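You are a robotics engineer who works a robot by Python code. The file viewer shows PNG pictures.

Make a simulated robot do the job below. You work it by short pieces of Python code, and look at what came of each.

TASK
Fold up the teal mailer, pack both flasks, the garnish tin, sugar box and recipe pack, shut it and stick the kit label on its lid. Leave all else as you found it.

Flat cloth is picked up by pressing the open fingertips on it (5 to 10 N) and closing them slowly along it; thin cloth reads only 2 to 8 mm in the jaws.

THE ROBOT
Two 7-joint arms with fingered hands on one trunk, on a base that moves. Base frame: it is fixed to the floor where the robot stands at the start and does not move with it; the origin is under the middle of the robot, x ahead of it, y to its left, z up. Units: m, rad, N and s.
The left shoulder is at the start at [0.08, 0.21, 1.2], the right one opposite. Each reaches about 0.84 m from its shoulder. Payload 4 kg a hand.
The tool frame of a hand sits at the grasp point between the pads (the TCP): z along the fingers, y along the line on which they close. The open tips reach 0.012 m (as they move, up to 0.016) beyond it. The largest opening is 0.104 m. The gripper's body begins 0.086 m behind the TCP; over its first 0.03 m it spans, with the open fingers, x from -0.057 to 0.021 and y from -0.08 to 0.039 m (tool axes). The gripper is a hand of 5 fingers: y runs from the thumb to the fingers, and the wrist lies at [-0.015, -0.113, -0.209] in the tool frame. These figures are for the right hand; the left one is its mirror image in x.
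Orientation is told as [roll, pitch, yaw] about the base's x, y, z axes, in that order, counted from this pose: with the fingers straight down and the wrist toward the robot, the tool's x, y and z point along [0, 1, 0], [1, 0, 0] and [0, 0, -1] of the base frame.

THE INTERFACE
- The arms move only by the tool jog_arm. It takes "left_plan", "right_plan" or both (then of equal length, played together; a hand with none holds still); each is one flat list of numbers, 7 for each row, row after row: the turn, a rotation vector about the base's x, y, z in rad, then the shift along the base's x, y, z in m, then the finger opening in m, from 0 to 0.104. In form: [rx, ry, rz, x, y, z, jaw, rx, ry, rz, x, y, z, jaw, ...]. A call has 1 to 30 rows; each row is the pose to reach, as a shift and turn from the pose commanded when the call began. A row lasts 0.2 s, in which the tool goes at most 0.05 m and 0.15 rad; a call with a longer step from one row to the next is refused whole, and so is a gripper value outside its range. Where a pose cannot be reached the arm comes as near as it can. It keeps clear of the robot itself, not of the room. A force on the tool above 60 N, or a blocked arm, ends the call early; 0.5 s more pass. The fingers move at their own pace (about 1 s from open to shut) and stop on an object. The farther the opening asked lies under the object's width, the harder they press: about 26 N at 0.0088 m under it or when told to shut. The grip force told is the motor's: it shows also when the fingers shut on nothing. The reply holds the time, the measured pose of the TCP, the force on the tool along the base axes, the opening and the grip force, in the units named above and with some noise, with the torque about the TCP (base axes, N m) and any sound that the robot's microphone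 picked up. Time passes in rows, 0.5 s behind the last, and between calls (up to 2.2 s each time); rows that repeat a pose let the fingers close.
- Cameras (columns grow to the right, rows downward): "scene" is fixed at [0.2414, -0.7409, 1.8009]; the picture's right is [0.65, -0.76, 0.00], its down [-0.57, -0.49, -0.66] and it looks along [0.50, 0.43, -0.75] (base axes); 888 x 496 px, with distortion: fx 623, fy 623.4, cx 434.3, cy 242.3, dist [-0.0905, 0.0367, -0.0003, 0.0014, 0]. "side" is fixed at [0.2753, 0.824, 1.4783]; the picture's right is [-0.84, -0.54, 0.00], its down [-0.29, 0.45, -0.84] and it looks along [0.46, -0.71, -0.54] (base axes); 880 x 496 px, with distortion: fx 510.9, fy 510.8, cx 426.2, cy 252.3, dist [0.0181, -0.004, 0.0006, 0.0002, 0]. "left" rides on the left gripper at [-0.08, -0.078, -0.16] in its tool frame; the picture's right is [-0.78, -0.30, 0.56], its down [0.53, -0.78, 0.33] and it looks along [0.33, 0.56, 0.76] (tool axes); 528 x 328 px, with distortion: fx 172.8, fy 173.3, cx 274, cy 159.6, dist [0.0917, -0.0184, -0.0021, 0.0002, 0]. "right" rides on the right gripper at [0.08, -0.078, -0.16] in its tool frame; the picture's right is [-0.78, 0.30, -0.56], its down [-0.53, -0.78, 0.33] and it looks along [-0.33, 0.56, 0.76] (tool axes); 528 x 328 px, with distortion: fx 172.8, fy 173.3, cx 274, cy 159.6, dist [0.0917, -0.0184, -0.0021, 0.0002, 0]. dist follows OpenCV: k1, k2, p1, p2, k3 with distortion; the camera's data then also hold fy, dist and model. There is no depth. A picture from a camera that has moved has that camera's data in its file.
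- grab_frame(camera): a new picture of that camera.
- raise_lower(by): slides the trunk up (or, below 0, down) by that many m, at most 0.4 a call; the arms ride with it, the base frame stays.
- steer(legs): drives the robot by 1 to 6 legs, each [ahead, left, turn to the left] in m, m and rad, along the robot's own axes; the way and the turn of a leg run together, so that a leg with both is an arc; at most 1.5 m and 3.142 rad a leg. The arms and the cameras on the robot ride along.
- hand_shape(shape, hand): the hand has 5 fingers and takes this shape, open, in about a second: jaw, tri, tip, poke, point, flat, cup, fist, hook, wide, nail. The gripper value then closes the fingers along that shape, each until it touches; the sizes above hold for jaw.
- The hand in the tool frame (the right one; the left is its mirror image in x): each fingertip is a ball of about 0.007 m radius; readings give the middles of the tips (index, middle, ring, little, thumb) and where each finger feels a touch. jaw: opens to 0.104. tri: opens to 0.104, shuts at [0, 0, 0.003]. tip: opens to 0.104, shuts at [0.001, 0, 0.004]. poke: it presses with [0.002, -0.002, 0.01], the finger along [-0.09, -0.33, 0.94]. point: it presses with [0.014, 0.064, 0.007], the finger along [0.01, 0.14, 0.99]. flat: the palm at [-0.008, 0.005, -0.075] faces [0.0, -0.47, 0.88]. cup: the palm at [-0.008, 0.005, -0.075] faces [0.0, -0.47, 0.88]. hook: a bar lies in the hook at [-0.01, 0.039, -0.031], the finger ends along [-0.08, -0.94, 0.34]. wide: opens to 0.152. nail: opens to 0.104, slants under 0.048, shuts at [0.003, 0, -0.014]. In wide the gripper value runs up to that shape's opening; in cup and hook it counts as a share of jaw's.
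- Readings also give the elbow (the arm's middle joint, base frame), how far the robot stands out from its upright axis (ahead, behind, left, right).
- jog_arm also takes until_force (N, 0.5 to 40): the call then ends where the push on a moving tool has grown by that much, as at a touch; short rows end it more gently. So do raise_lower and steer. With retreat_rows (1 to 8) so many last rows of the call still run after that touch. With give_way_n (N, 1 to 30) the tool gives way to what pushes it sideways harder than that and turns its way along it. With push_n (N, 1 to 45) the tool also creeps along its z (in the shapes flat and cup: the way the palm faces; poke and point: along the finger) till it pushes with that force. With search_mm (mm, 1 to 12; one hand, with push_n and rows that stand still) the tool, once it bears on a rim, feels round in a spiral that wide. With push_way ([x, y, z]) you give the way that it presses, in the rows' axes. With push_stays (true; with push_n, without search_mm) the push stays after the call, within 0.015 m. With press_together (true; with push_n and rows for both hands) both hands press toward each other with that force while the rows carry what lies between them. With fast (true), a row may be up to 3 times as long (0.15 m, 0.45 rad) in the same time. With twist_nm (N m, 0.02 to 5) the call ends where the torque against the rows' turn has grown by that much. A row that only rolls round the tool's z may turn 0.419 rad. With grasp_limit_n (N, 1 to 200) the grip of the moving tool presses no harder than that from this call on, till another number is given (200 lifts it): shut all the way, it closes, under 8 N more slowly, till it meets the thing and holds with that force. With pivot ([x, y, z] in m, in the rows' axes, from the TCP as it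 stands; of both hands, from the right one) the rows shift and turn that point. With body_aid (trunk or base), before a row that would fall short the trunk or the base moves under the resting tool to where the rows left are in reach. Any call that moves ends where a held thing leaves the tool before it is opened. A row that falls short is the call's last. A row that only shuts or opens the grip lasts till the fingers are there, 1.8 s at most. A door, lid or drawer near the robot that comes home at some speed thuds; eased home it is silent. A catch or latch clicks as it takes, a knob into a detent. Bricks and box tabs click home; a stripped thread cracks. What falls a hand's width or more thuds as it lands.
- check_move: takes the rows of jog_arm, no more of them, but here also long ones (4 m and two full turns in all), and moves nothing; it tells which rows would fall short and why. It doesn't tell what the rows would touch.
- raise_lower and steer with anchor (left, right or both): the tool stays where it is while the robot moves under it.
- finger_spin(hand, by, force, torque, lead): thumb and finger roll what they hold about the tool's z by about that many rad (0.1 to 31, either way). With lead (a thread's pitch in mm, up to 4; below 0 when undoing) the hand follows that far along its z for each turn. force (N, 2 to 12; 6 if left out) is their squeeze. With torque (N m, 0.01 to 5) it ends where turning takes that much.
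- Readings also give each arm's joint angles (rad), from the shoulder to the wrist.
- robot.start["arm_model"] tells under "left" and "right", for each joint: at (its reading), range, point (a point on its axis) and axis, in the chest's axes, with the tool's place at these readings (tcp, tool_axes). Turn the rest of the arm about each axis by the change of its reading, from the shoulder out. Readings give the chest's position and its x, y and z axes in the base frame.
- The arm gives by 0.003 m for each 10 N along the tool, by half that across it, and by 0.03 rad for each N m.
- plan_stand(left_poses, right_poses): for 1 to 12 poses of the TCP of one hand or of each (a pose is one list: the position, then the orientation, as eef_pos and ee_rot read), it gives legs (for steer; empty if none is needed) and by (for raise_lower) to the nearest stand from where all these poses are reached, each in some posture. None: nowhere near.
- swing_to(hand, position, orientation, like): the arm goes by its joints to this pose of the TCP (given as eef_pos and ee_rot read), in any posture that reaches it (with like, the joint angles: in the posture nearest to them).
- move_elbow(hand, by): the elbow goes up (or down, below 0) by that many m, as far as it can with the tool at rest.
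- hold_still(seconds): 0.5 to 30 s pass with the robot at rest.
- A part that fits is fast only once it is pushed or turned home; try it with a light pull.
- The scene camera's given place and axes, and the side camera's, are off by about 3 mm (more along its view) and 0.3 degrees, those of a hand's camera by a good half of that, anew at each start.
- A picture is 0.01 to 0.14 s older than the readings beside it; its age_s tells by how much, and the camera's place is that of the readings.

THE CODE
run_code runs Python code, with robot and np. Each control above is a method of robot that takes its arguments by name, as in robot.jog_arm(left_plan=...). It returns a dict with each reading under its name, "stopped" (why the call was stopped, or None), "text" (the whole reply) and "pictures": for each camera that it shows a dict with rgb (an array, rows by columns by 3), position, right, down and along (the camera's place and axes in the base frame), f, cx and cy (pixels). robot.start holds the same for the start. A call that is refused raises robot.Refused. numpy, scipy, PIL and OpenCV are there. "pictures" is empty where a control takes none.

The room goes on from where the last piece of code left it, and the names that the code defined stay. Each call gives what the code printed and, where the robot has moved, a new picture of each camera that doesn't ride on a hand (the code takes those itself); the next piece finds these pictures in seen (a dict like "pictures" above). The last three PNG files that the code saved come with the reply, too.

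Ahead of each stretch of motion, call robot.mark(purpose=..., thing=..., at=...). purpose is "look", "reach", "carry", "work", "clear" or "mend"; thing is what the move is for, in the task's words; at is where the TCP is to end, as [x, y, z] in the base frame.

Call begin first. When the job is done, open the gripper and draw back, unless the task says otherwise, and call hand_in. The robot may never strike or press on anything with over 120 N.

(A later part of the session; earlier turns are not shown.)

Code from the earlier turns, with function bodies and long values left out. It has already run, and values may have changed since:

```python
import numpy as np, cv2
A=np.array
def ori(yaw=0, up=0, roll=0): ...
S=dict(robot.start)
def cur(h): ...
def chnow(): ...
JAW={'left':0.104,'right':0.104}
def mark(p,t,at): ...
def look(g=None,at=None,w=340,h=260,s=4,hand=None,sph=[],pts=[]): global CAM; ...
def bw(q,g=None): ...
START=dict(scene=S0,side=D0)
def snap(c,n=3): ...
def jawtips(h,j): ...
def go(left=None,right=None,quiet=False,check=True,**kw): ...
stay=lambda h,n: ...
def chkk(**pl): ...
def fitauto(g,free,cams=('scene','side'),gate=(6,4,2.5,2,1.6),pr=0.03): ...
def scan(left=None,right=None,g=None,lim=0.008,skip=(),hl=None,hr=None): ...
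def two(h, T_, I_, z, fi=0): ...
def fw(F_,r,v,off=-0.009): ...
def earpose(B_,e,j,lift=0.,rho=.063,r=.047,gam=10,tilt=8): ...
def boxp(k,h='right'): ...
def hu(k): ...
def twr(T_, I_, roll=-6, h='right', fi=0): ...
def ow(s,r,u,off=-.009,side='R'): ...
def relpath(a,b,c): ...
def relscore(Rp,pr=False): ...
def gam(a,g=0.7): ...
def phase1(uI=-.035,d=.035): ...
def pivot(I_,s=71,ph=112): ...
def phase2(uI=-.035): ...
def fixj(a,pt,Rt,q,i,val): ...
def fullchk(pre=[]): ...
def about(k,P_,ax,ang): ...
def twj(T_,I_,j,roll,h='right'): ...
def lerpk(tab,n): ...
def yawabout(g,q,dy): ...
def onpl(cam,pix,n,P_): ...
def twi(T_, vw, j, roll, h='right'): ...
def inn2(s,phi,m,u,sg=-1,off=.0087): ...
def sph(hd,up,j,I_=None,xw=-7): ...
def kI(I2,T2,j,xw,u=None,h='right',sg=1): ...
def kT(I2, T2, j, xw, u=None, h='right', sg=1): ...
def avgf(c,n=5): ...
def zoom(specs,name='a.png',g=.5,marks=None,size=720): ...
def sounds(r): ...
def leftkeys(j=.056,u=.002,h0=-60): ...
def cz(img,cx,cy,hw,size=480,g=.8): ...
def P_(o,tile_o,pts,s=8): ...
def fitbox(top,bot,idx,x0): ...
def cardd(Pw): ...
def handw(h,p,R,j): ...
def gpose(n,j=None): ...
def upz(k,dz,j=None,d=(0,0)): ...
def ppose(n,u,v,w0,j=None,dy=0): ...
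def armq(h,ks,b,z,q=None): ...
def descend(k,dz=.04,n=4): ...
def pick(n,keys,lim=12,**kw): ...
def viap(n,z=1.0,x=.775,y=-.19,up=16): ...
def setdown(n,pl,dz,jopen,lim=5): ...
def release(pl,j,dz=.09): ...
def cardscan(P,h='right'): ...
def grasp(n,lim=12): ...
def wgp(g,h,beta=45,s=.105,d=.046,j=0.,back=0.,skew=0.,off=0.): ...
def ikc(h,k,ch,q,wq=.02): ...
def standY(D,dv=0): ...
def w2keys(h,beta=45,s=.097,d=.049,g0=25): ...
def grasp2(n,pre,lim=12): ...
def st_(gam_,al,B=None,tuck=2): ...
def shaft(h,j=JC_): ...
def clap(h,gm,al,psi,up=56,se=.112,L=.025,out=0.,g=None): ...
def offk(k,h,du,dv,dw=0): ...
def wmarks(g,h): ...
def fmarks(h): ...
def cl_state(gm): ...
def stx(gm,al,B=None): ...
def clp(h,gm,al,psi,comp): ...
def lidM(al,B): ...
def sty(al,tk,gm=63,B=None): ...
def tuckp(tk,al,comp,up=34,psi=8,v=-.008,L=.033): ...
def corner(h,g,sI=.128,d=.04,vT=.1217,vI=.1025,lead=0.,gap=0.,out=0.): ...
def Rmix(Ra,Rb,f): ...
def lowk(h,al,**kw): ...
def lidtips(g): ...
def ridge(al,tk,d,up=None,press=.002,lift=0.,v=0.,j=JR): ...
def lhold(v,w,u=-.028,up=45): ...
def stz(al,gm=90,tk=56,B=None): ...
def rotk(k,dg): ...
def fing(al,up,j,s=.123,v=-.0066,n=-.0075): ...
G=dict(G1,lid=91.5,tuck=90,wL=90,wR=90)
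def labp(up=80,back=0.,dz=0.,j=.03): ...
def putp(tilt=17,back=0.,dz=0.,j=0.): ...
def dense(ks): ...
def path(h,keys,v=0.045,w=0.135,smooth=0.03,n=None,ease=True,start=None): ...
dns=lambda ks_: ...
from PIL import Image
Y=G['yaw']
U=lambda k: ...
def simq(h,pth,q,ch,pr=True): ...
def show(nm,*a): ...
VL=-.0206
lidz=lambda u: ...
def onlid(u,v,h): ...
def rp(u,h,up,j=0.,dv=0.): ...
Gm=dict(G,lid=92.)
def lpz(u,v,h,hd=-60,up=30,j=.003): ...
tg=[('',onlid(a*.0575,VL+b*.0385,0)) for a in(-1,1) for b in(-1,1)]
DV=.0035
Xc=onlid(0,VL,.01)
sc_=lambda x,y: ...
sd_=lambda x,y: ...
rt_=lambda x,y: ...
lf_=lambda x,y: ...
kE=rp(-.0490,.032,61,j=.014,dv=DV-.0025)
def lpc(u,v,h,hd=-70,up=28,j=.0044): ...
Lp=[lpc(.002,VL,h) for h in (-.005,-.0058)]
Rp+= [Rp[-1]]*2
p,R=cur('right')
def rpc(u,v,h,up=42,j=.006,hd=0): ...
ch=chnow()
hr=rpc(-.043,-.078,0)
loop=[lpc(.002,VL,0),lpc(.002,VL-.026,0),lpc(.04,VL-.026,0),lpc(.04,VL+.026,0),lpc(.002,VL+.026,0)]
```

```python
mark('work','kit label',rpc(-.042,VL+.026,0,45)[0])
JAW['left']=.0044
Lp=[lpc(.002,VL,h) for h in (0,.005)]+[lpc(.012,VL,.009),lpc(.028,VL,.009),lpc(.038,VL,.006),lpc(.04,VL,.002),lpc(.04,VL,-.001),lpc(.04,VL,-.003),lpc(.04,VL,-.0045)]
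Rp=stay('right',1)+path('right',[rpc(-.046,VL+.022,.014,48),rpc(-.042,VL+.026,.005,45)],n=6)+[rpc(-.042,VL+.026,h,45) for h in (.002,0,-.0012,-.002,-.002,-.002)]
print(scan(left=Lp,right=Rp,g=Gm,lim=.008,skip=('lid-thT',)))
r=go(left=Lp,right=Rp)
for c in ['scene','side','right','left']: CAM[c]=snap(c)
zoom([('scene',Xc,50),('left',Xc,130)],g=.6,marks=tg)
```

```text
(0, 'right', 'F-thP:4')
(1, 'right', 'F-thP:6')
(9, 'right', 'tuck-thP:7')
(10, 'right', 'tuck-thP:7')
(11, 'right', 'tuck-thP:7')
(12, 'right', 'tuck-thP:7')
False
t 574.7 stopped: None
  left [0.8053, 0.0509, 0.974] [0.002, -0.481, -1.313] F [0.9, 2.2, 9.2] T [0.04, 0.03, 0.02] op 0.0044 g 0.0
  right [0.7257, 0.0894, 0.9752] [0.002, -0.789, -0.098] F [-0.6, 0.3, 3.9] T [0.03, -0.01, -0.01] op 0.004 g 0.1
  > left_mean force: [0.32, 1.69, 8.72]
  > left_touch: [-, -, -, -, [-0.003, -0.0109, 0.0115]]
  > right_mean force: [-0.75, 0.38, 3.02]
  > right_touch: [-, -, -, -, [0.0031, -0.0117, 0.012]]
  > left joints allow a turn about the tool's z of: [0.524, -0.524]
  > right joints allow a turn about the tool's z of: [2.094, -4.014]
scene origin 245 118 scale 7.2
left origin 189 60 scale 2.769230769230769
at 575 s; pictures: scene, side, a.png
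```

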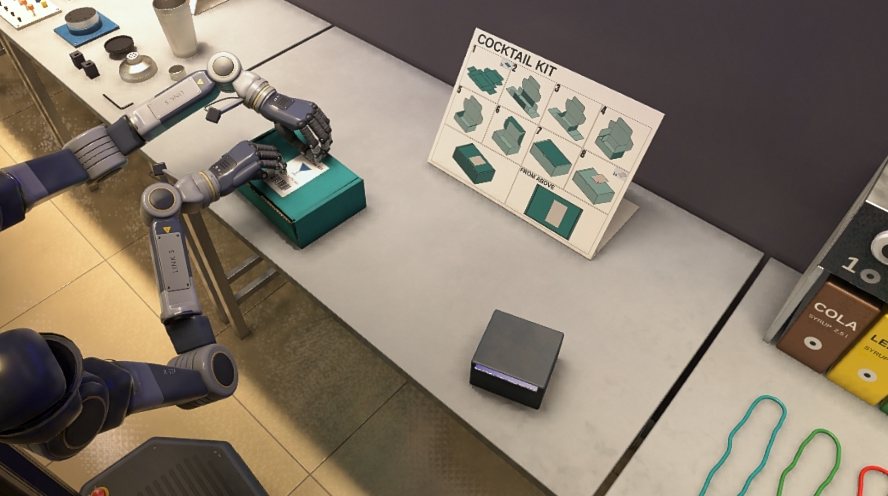

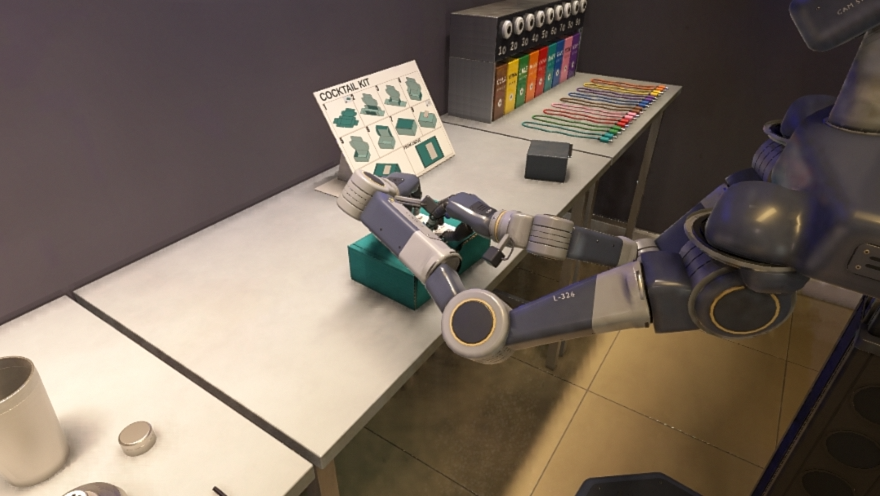

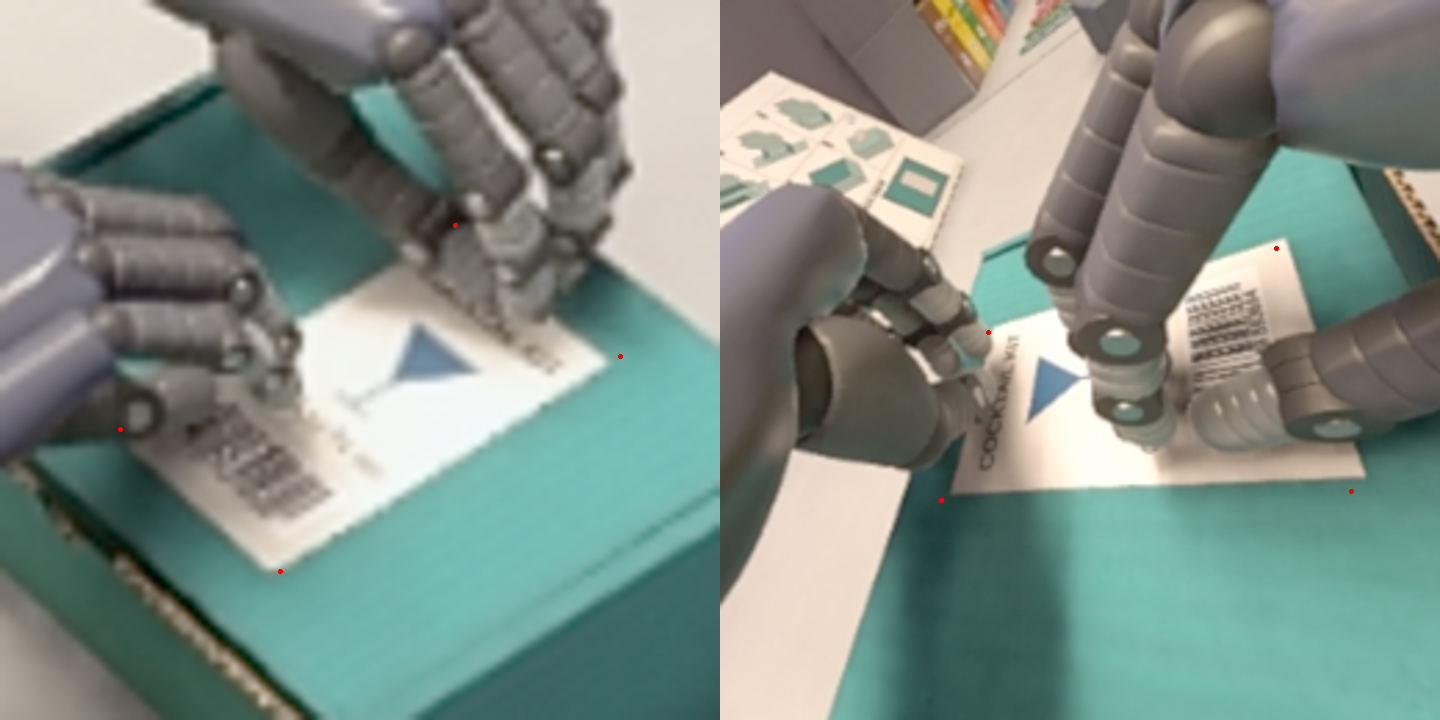

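```python
mark('work','kit label',rpc(-.044,-.078,0,45)[0])
Rp=[rpc(-.042,VL+.026,-.003,45)]+[rpc(-.042-.002*f_,VL+.026-.016*f_,-.003,45) for f_ in (.25,.5,.75,1)]
r=go(right=Rp)
for c in ['scene','side','right','left']: CAM[c]=snap(c)
zoom([('scene',Xc,50),('left',Xc,130)],g=.6,marks=tg)
```

```text
t 576.2 stopped: None
  left [0.8067, 0.0507, 0.9763] [0.006, -0.485, -1.316] F [1.6, -0.9, 9.6] T [0.07, 0.01, -0.01] op 0.0051 g 0.1
  right [0.7207, 0.0737, 0.9754] [0.007, -0.796, -0.097] F [0.5, 2.3, 6.4] T [0.07, 0.02, -0.01] op 0.0053 g 0.0
  > left_touch: [-, -, -, -, [-0.0038, -0.012, 0.0118]]
  > right_touch: [-, -, -, -, [0.0041, -0.0129, 0.0116]]
  > right joints allow a turn about the tool's z of: [2.269, -4.189]
scene origin 245 118 scale 7.2
left origin 189 62 scale 2.769230769230769
at 576 s; pictures: scene, side, a.png
```

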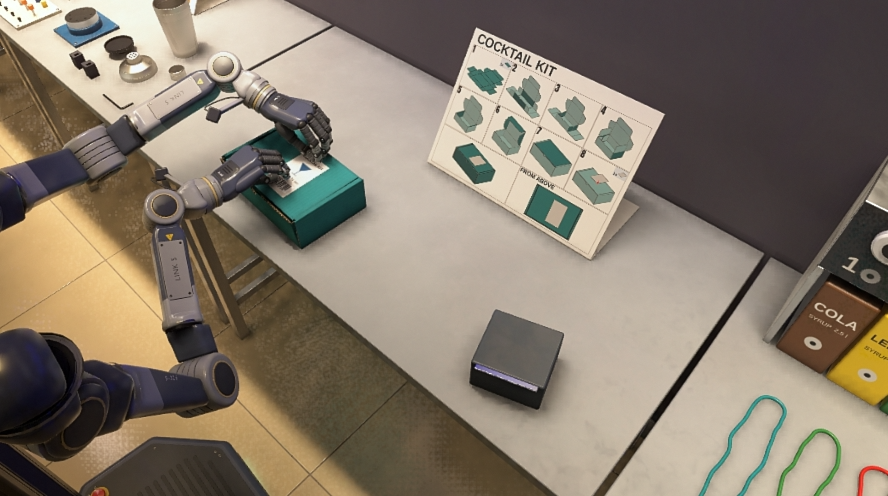

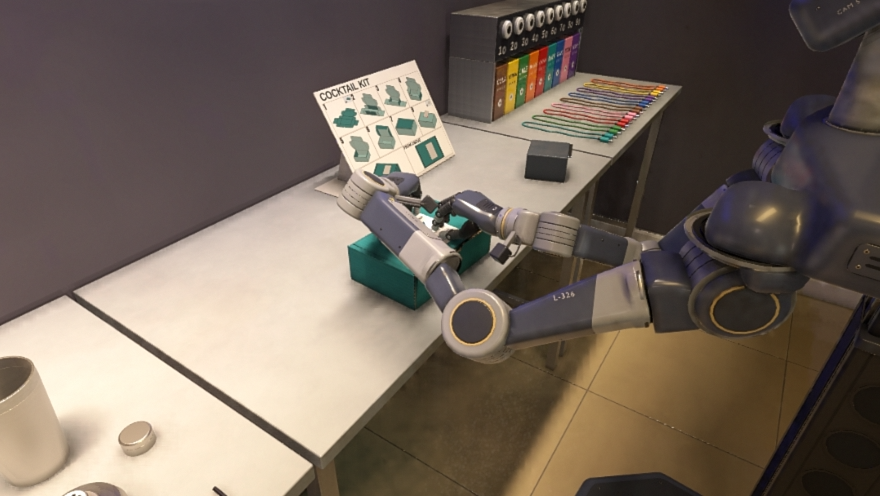

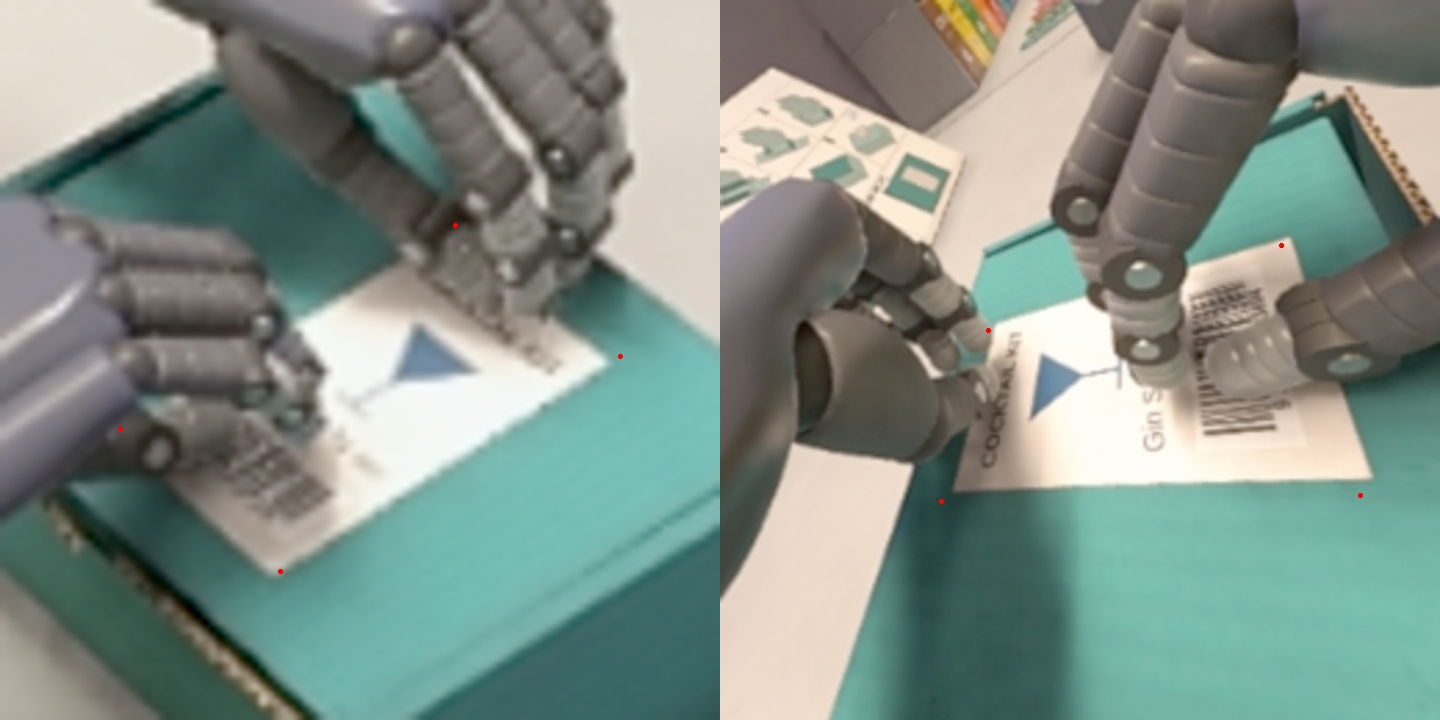

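```python
mark('work','kit label',rpc(-.044,-.078,0,45)[0])
vs=np.linspace(VL+.010,-.076,10)[1:]
Rp=[rpc(-.044,v_,-.003,45) for v_ in vs]+[rpc(-.044,-.076,-.0042,45),rpc(-.044,-.076,-.005,45)]
r=go(right=Rp)
for c in ['scene','side','right','left']: CAM[c]=snap(c)
zoom([('scene',Xc,70),('left',Xc,130)],g=.6,marks=tg)
```

```text
t 578.9 stopped: None
  left [0.8057, 0.0508, 0.9779] [0.007, -0.486, -1.317] F [3.4, -0.9, 11.4] T [0.01, 0.01, -0.07] op 0.0014 g 0.1
  right [0.714, 0.0111, 0.9761] [0.006, -0.785, -0.099] F [-1.0, 4.9, 10.4] T [0.09, 0.03, -0.02] op 0.007 g 0.0
  > left_touch: [-, -, -, -, [-0.0037, -0.0119, 0.0132]]
  > right_touch: [-, -, -, -, [0.0041, -0.0131, 0.012]]
  > right joints allow a turn about the tool's z of: [2.618, -4.363]
scene origin 225 98 scale 5.142857142857143
left origin 189 61 scale 2.769230769230769
at 579 s; pictures: scene, side, a.png
```

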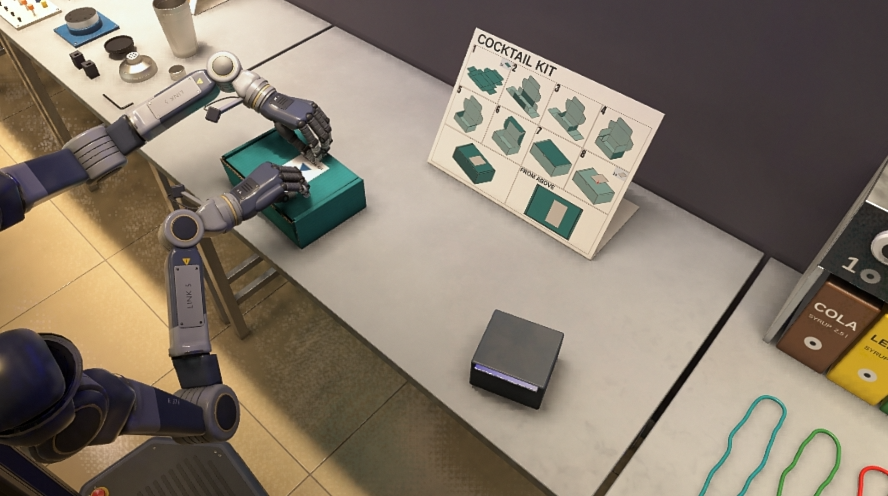

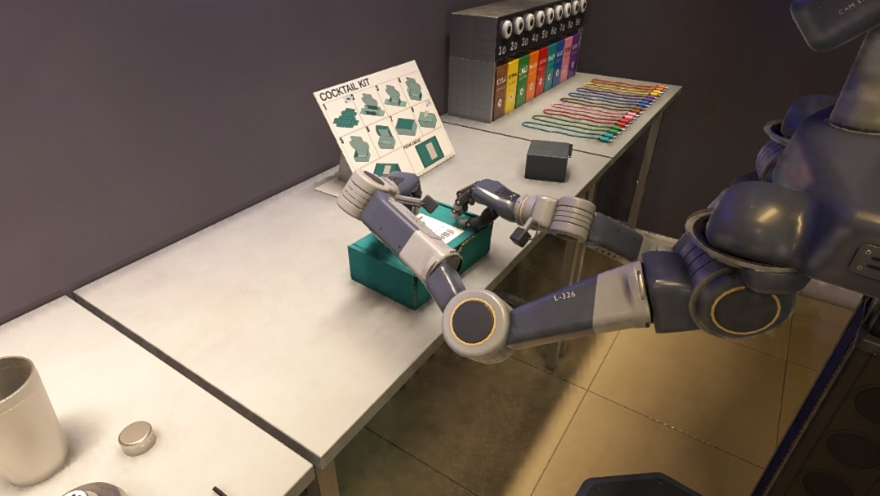

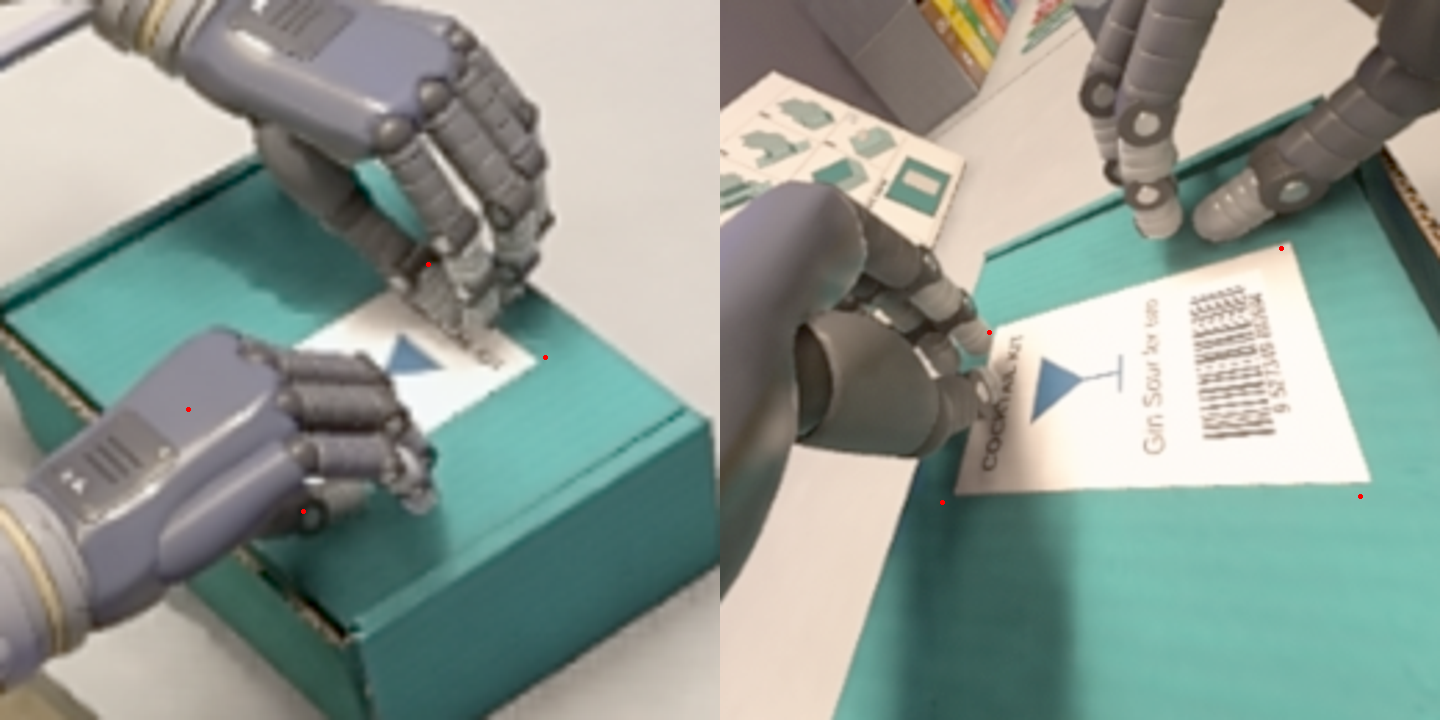

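```python
mark('work','kit label',lpc(.039,VL+.025,0)[0])
hh=-.002
ks=[lpc(.039,VL-.023,hh),lpc(.001,VL-.023,hh),lpc(.001,VL+.025,hh),lpc(.039,VL+.025,hh)]
Lp=[lpc(.04,VL,hh)]+path('left',ks,v=.011,smooth=.012,start=lpc(.04,VL,hh))
print(len(Lp),scan(left=Lp,g=Gm,lim=.012,skip=('lid','B')))
r=go(left=Lp)
for c in ['scene','side','right','left']: CAM[c]=snap(c)
zoom([('scene',Xc,70),('left',Xc,130)],g=.6,marks=tg)
```

```text
16 True
t 582.6 stopped: None
  left [0.8015, 0.0746, 0.9771] [-0.01, -0.484, -1.32] F [-5.4, 0.5, 10.5] T [0.06, 0.1, 0.01] op 0.0042 g 0.1
  right [0.7157, 0.006, 0.975] [0.001, -0.781, -0.104] F [0.9, -4.5, 10.6] T [-0.02, 0.01, -0.01] op 0.0079 g 0.1
  > left_touch: [-, -, -, -, [0.0003, -0.0127, 0.0123]]
  > right_touch: [-, -, -, -, [0.0026, -0.0131, 0.012]]
  > left joints allow a turn about the tool's z of: [0.524, -0.698]
scene origin 225 98 scale 5.142857142857143
left origin 186 44 scale 2.769230769230769
at 583 s; pictures: scene, side, a.png
```

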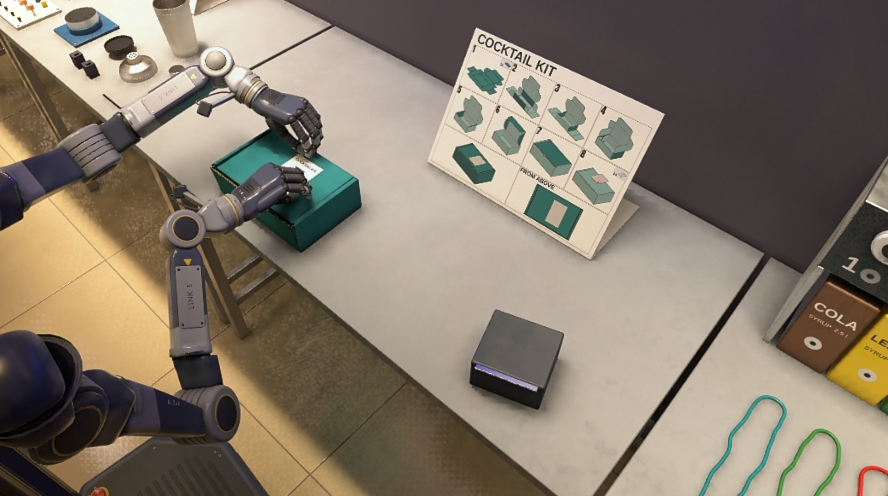

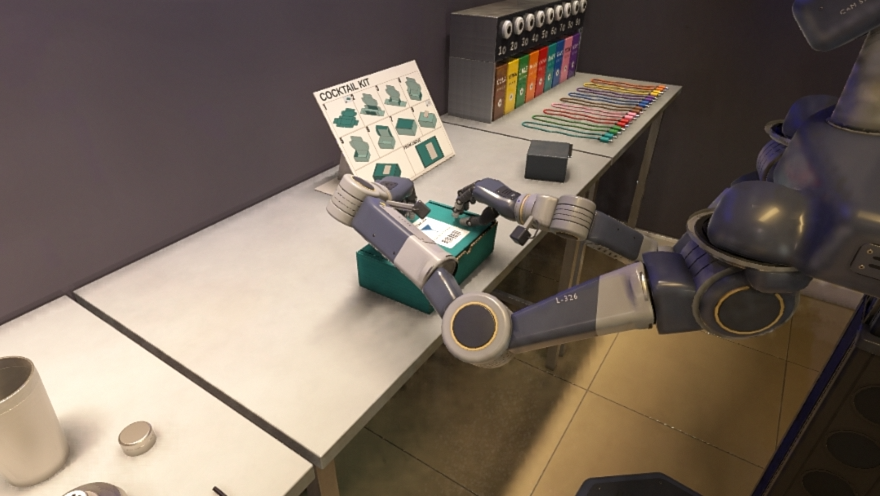

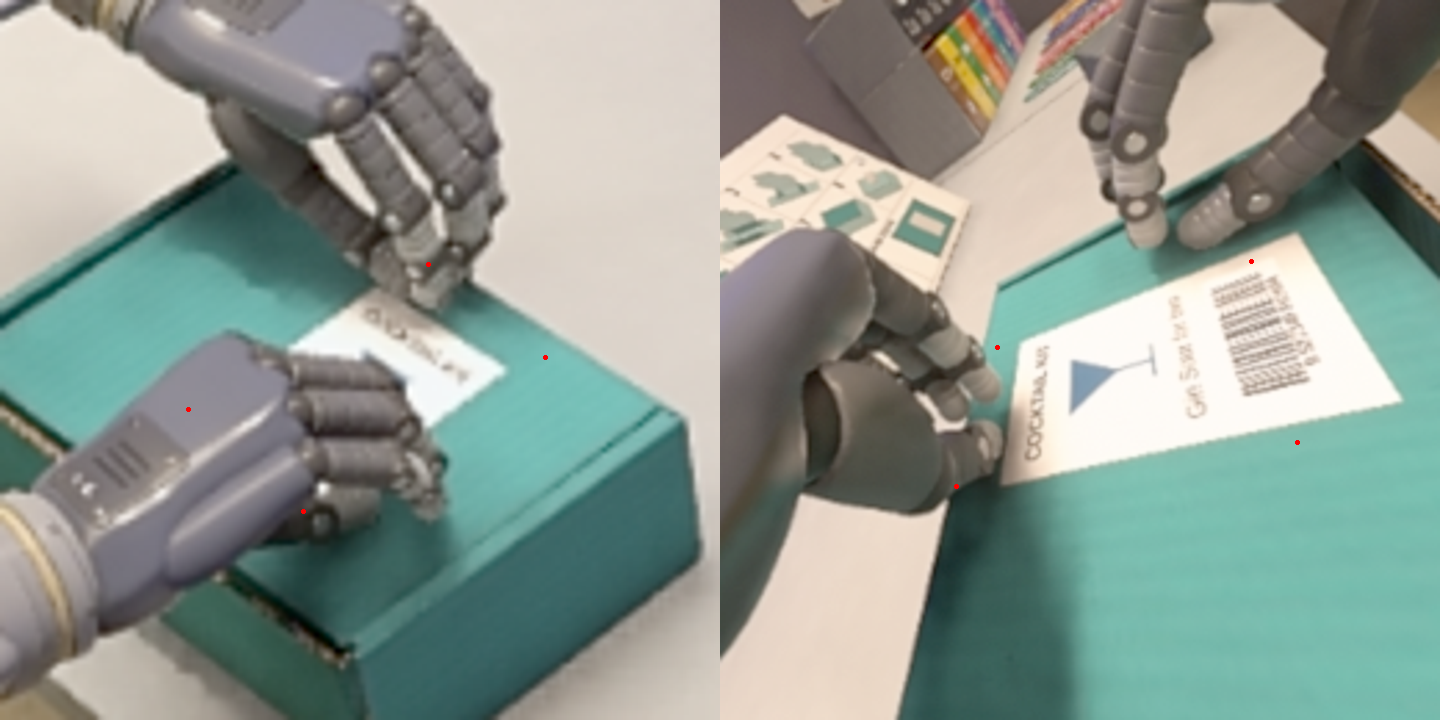

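```python
g_=fitauto(dict(G,x=.746,y=.08,yaw=1.),['x','y','yaw'],['scene','side'])
Gm=dict(g_,lid=93.)
pl_,Rl_=cur('left');pr_,Rr_=cur('right')
kLe=(A([.66,.30,1.10]),ori(-55,38),.08);kRe=(A([.58,-.17,1.09]),ori(0,52),.08)
Lp=[(pl_+[0,0,.004],Rl_,.0044),(pl_+[0,0,.018],Rl_,.0044)]
Rp=[(pr_+[0,0,.004],Rr_,.006),(pr_+[0,0,.018],Rr_,.006)]
Lp+=path('left',[(pl_+[-.01,.02,.055],Rl_,.02),kLe],n=10,start=Lp[-1])
Rp+=path('right',[(pr_+[-.015,-.015,.055],Rr_,.02),kRe],n=10,start=Rp[-1])
print(scan(left=Lp,right=Rp,g=Gm,lim=.008));print(chkk(left=Lp,right=Rp))
```

```text
{'x': 0.7428, 'y': 0.0816, 'yaw': -0.1} inliers {'scene': (281, 437), 'side': (247, 478)}
(0, 'left', 'lid-thT:7')
(0, 'right', 'lid-thT:6')
False
every row is in reach
at 583 s; pictures: scene, side
```

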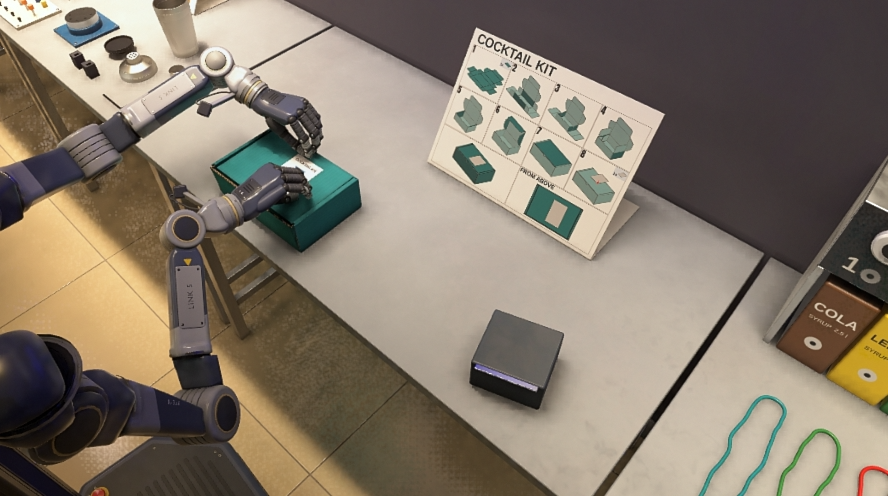

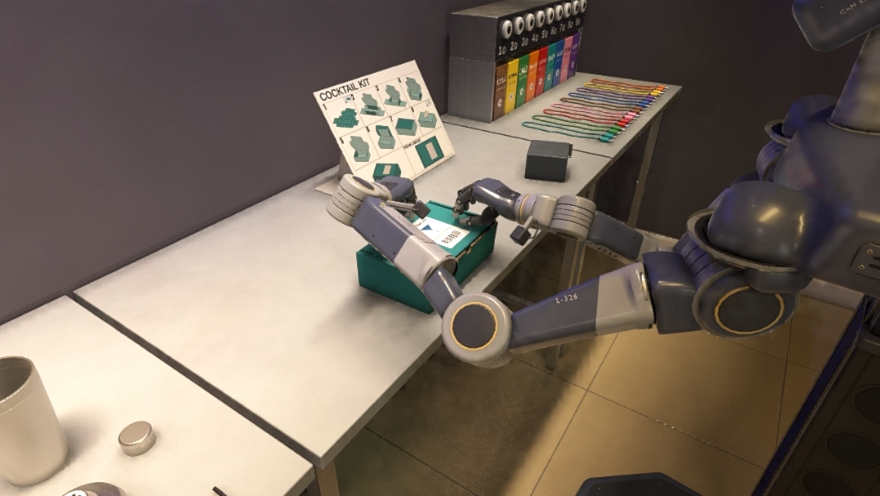

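```python
mark('clear','teal mailer',kRe[0])
r=go(left=Lp,right=Rp,grasp_limit_n=200)
for c in ['scene','side','right','left']: CAM[c]=snap(c)
G=fitauto(dict(g_),['x','y','yaw','F','B','lid'],['scene','side']);Y=G['yaw']
Xc=bw([0,0,.05])
tg=[('',onlid(a*.0575,VL+b*.0385,0)) for a in(-1,1) for b in(-1,1)]
zoom([('scene',Xc,90),('side',Xc,90),('right',Xc,90),('left',Xc,90)],g=.7,marks=tg)
```

```text
t 586.0 stopped: None
  left [0.6621, 0.3026, 1.0959] [0.0, -0.657, -0.958] F [0.1, 0.1, 0.0] T [0.01, 0.0, -0.02] op 0.0829 g 0.1
  right [0.5785, -0.1695, 1.0852] [-0.008, -0.895, 0.002] F [0.7, -0.9, -1.1] T [0.03, -0.03, -0.02] op 0.0818 g 0.1
  > left joints allow a turn about the tool's z of: [1.571, -0.524]
  > right joints allow a turn about the tool's z of: [3.316, -3.491]
{'x': 0.7429, 'y': 0.0814, 'yaw': -0.3, 'F': 81.8, 'B': 88.6, 'lid': 95.4} inliers {'scene': (298, 438), 'side': (183, 405)}
scene origin 195 91 scale 4.0
side origin 339 156 scale 4.0
right origin -51 60 scale 4.0
left origin 258 83 scale 4.0
at 586 s; pictures: scene, side, a.png
```

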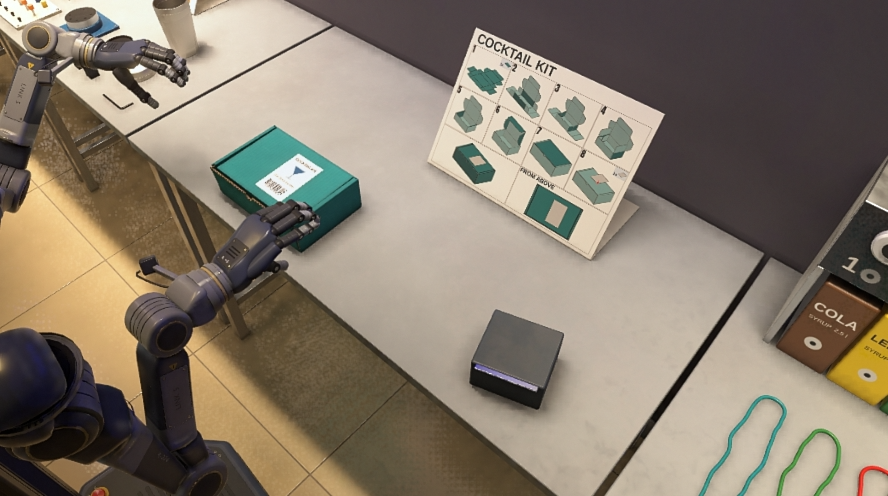

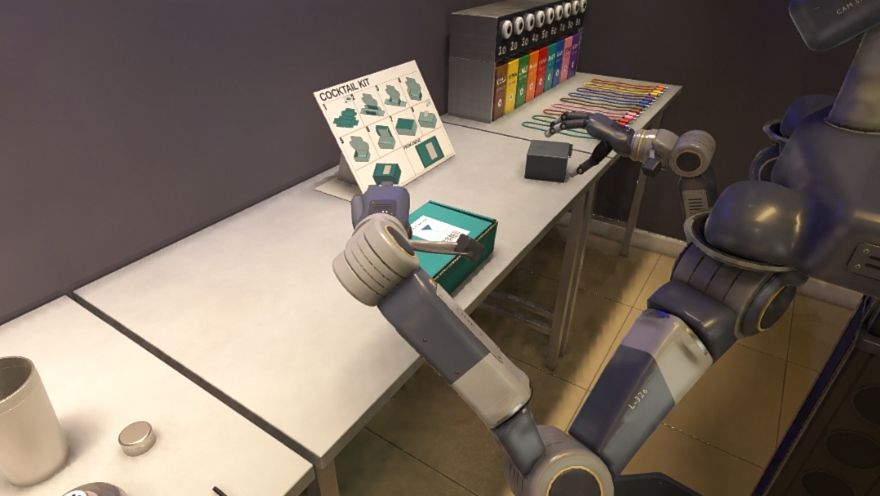

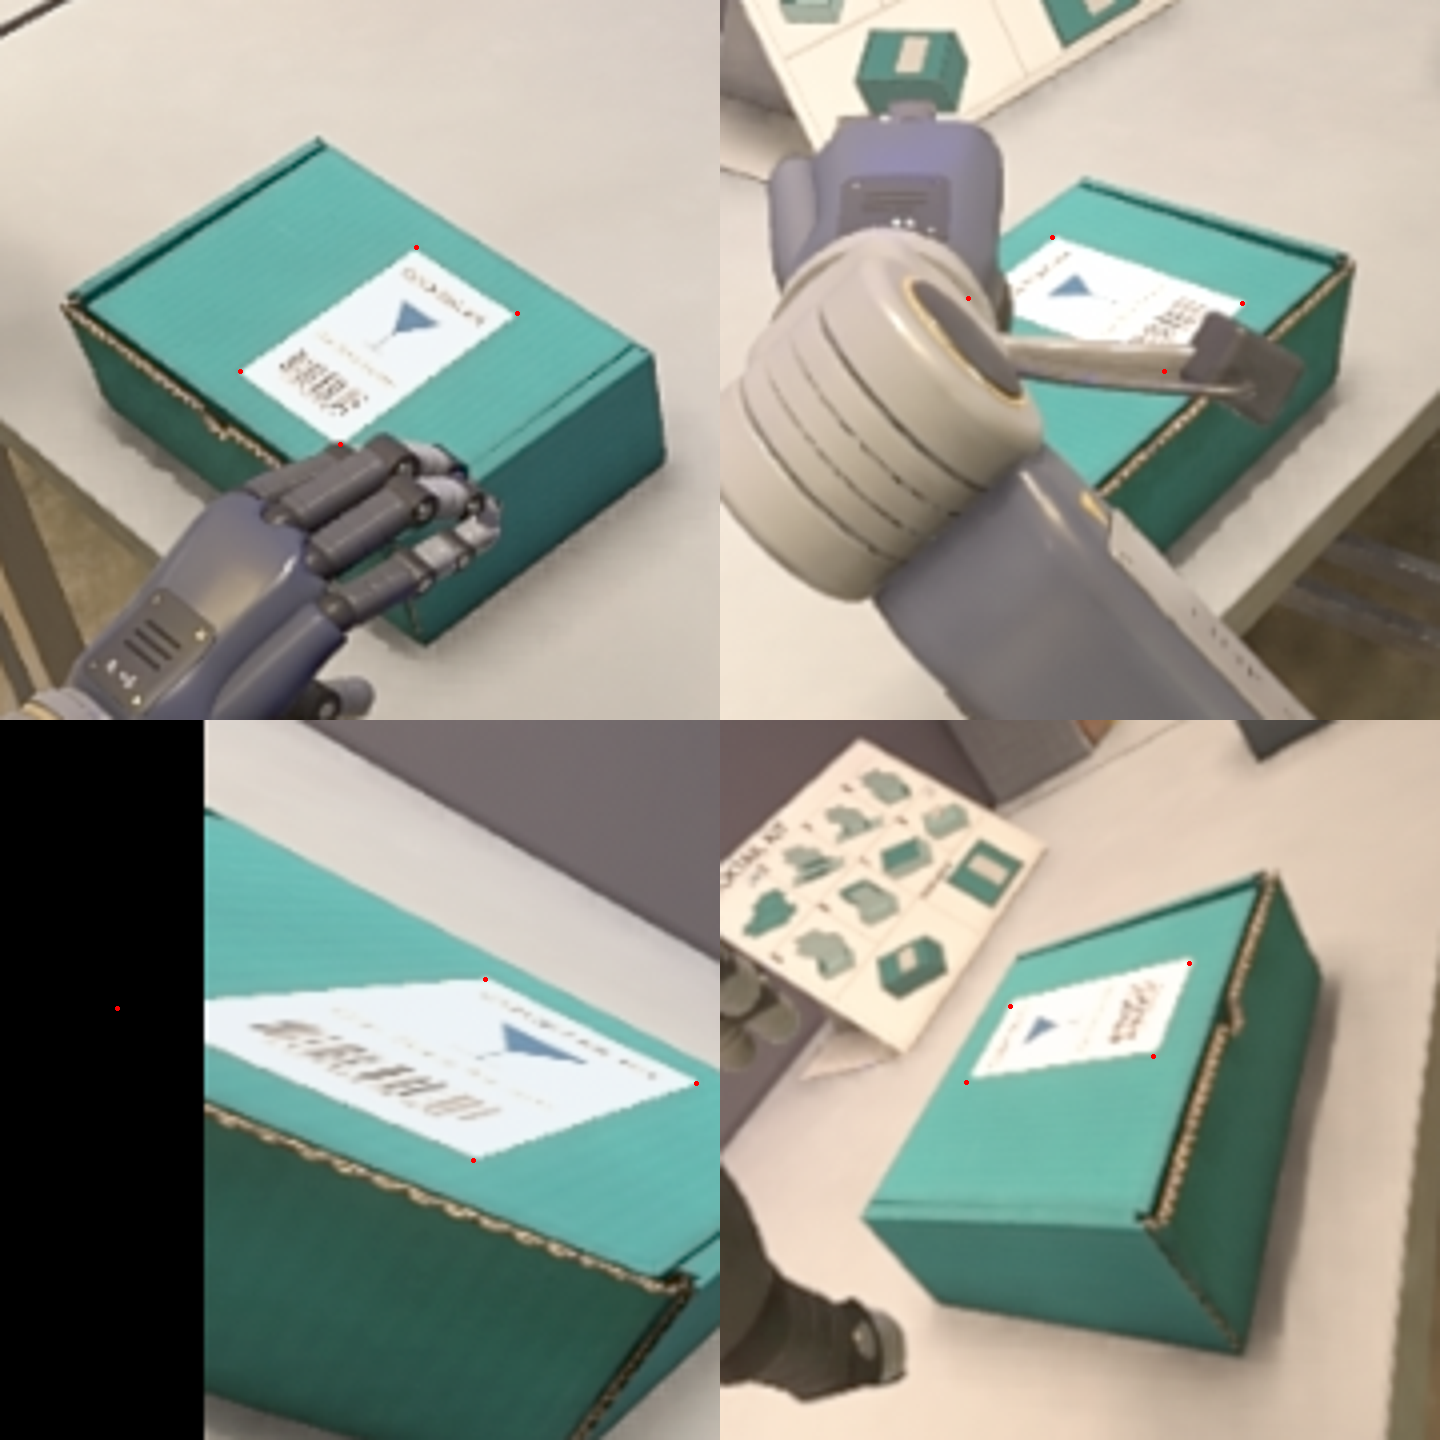

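```python
rowsI=[]
for c in ['scene','side']:
    a=np.asarray(START[c]).astype(np.uint8);b=np.asarray(avgf(c)).astype(np.uint8)
    rowsI.append(np.hstack([a[:,:880],b[:,:880]]))
Image.fromarray(np.vstack(rowsI)).save('a.png')
import cv2
a=np.asarray(START['scene']).astype(float);b=np.asarray(avgf('scene')).astype(float)
d_=np.abs(cv2.GaussianBlur(a/a.mean((0,1))-b/b.mean((0,1)),(0,0),1)).max(2)
Image.fromarray(np.clip(d_*400,0,255).astype(np.uint8)).resize((1776,992)).save('b.png')
print([ (round(float(bw([u,v,0])[0]-(0.6122+0.0269*bw([u,v,0])[1])),3)) for u in(-.09,) for v in(-.135,.135)])
```

```text
[0.041, 0.036]
at 586 s; pictures: a.png, b.png
```

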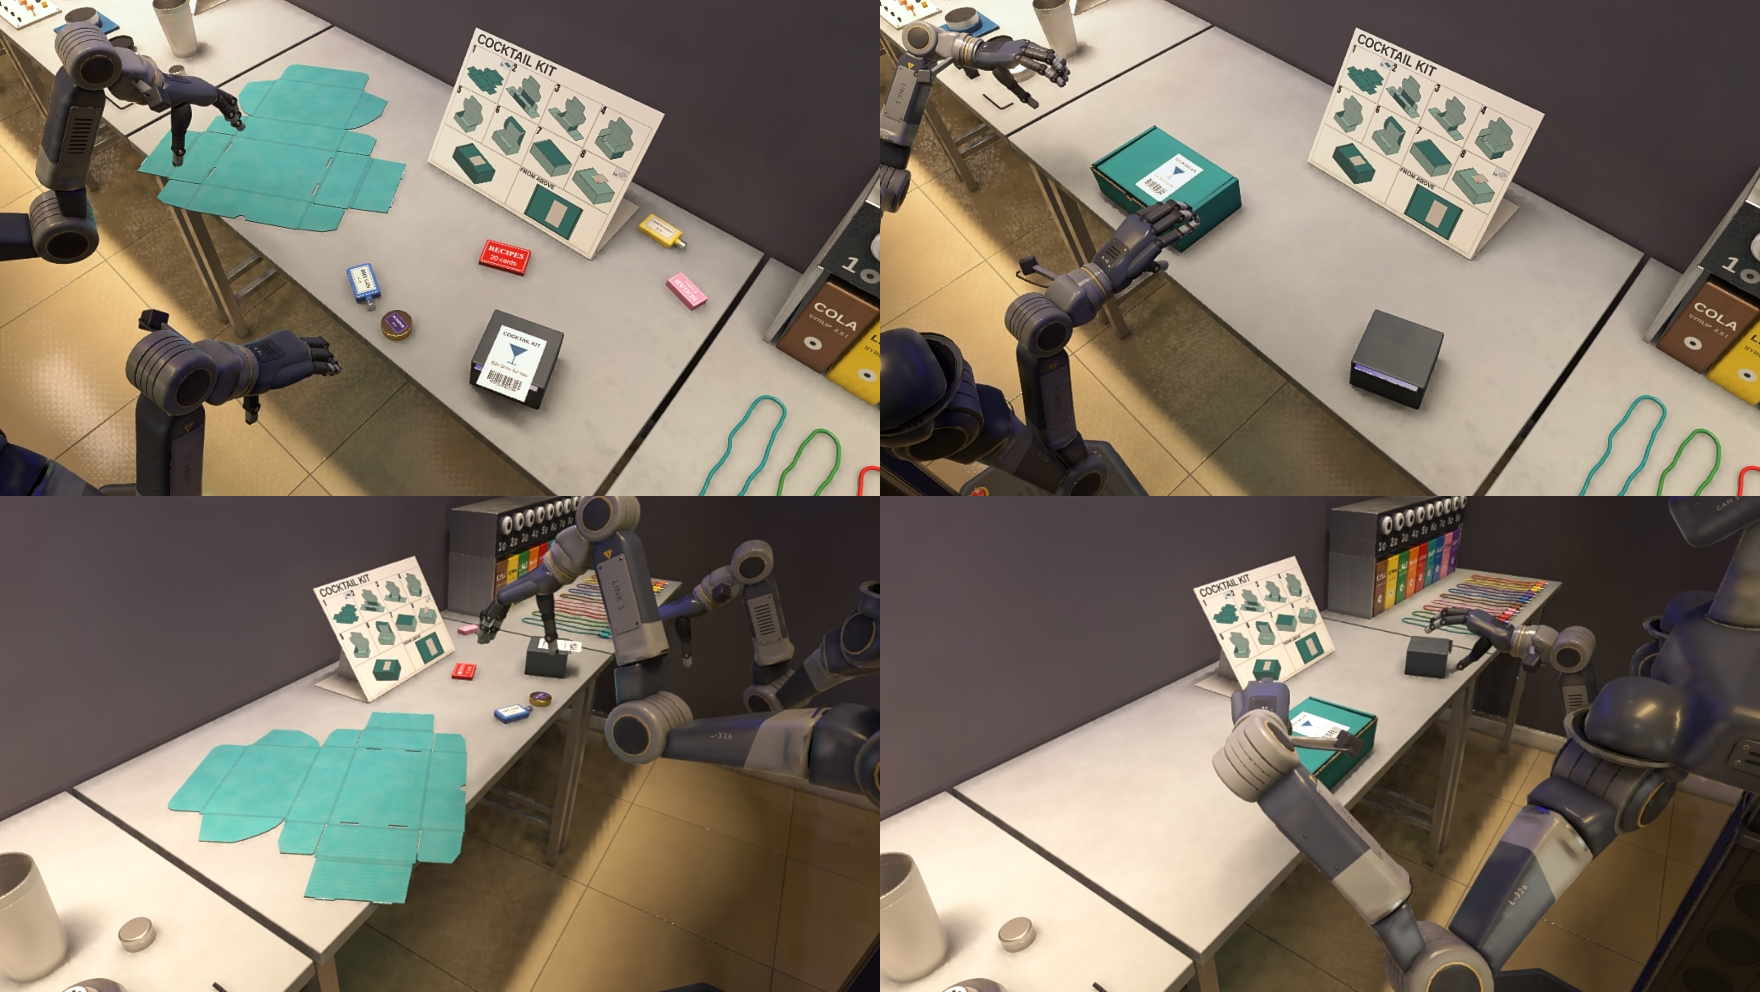

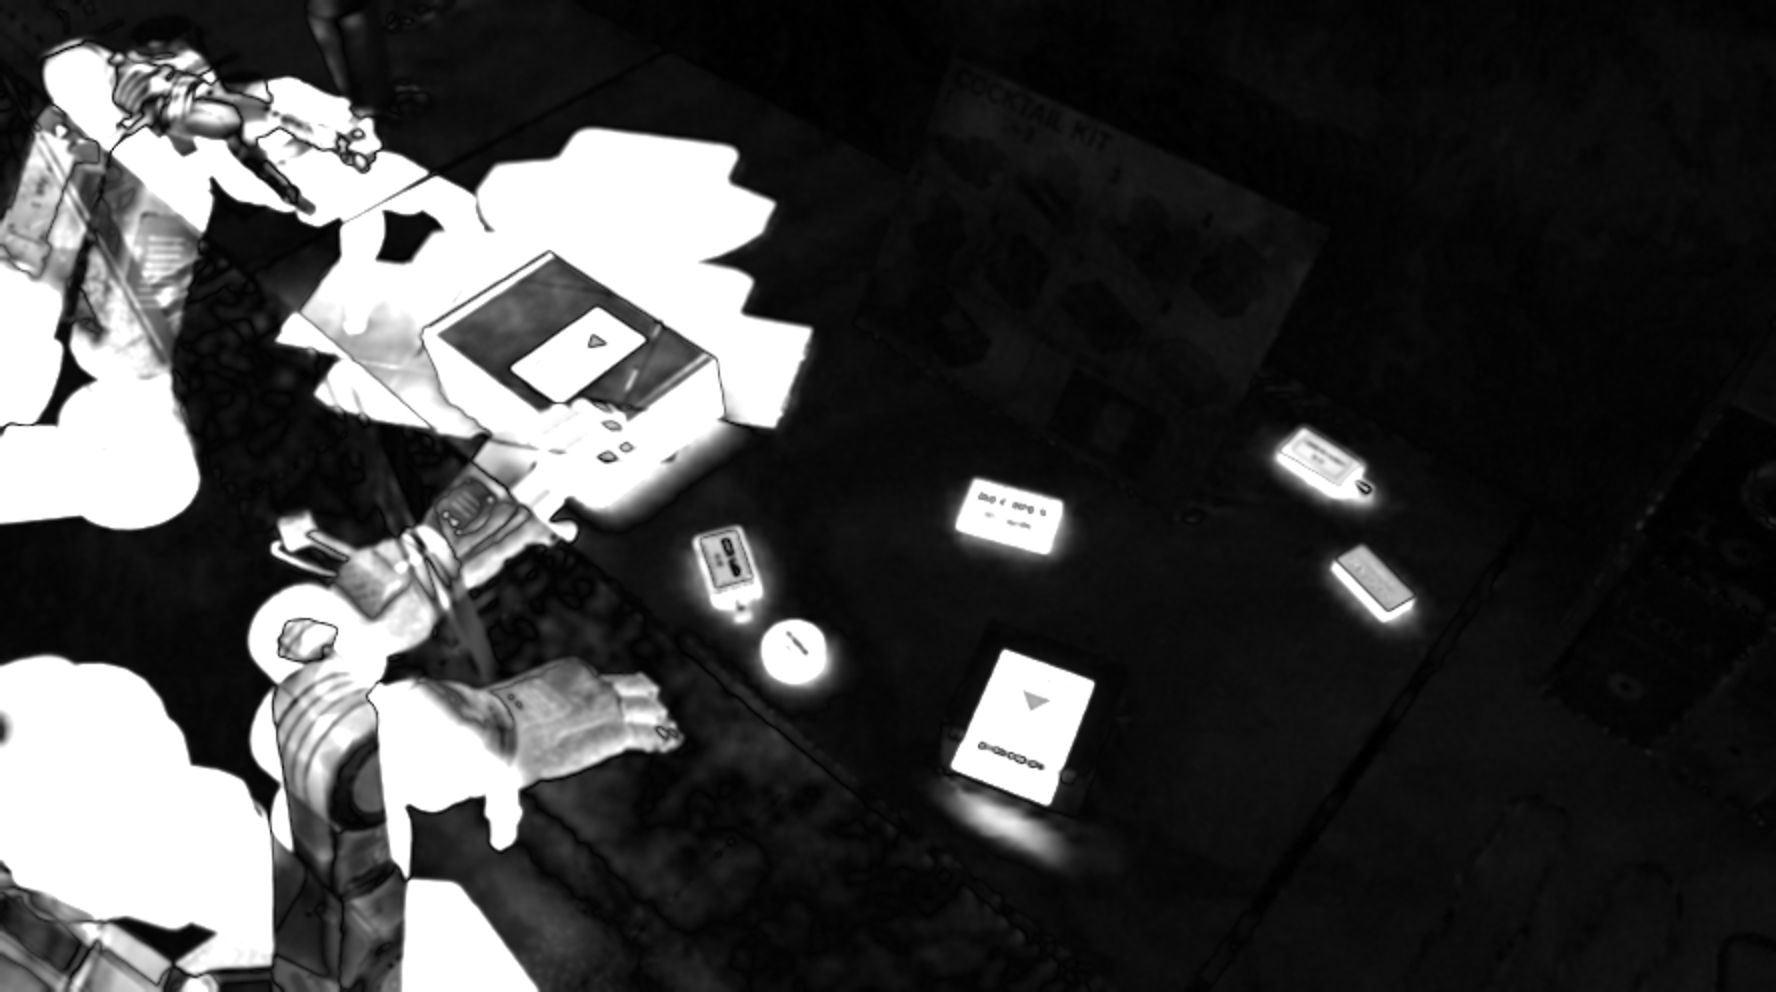

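Request:
hand_in()

```text
Handed in.
```

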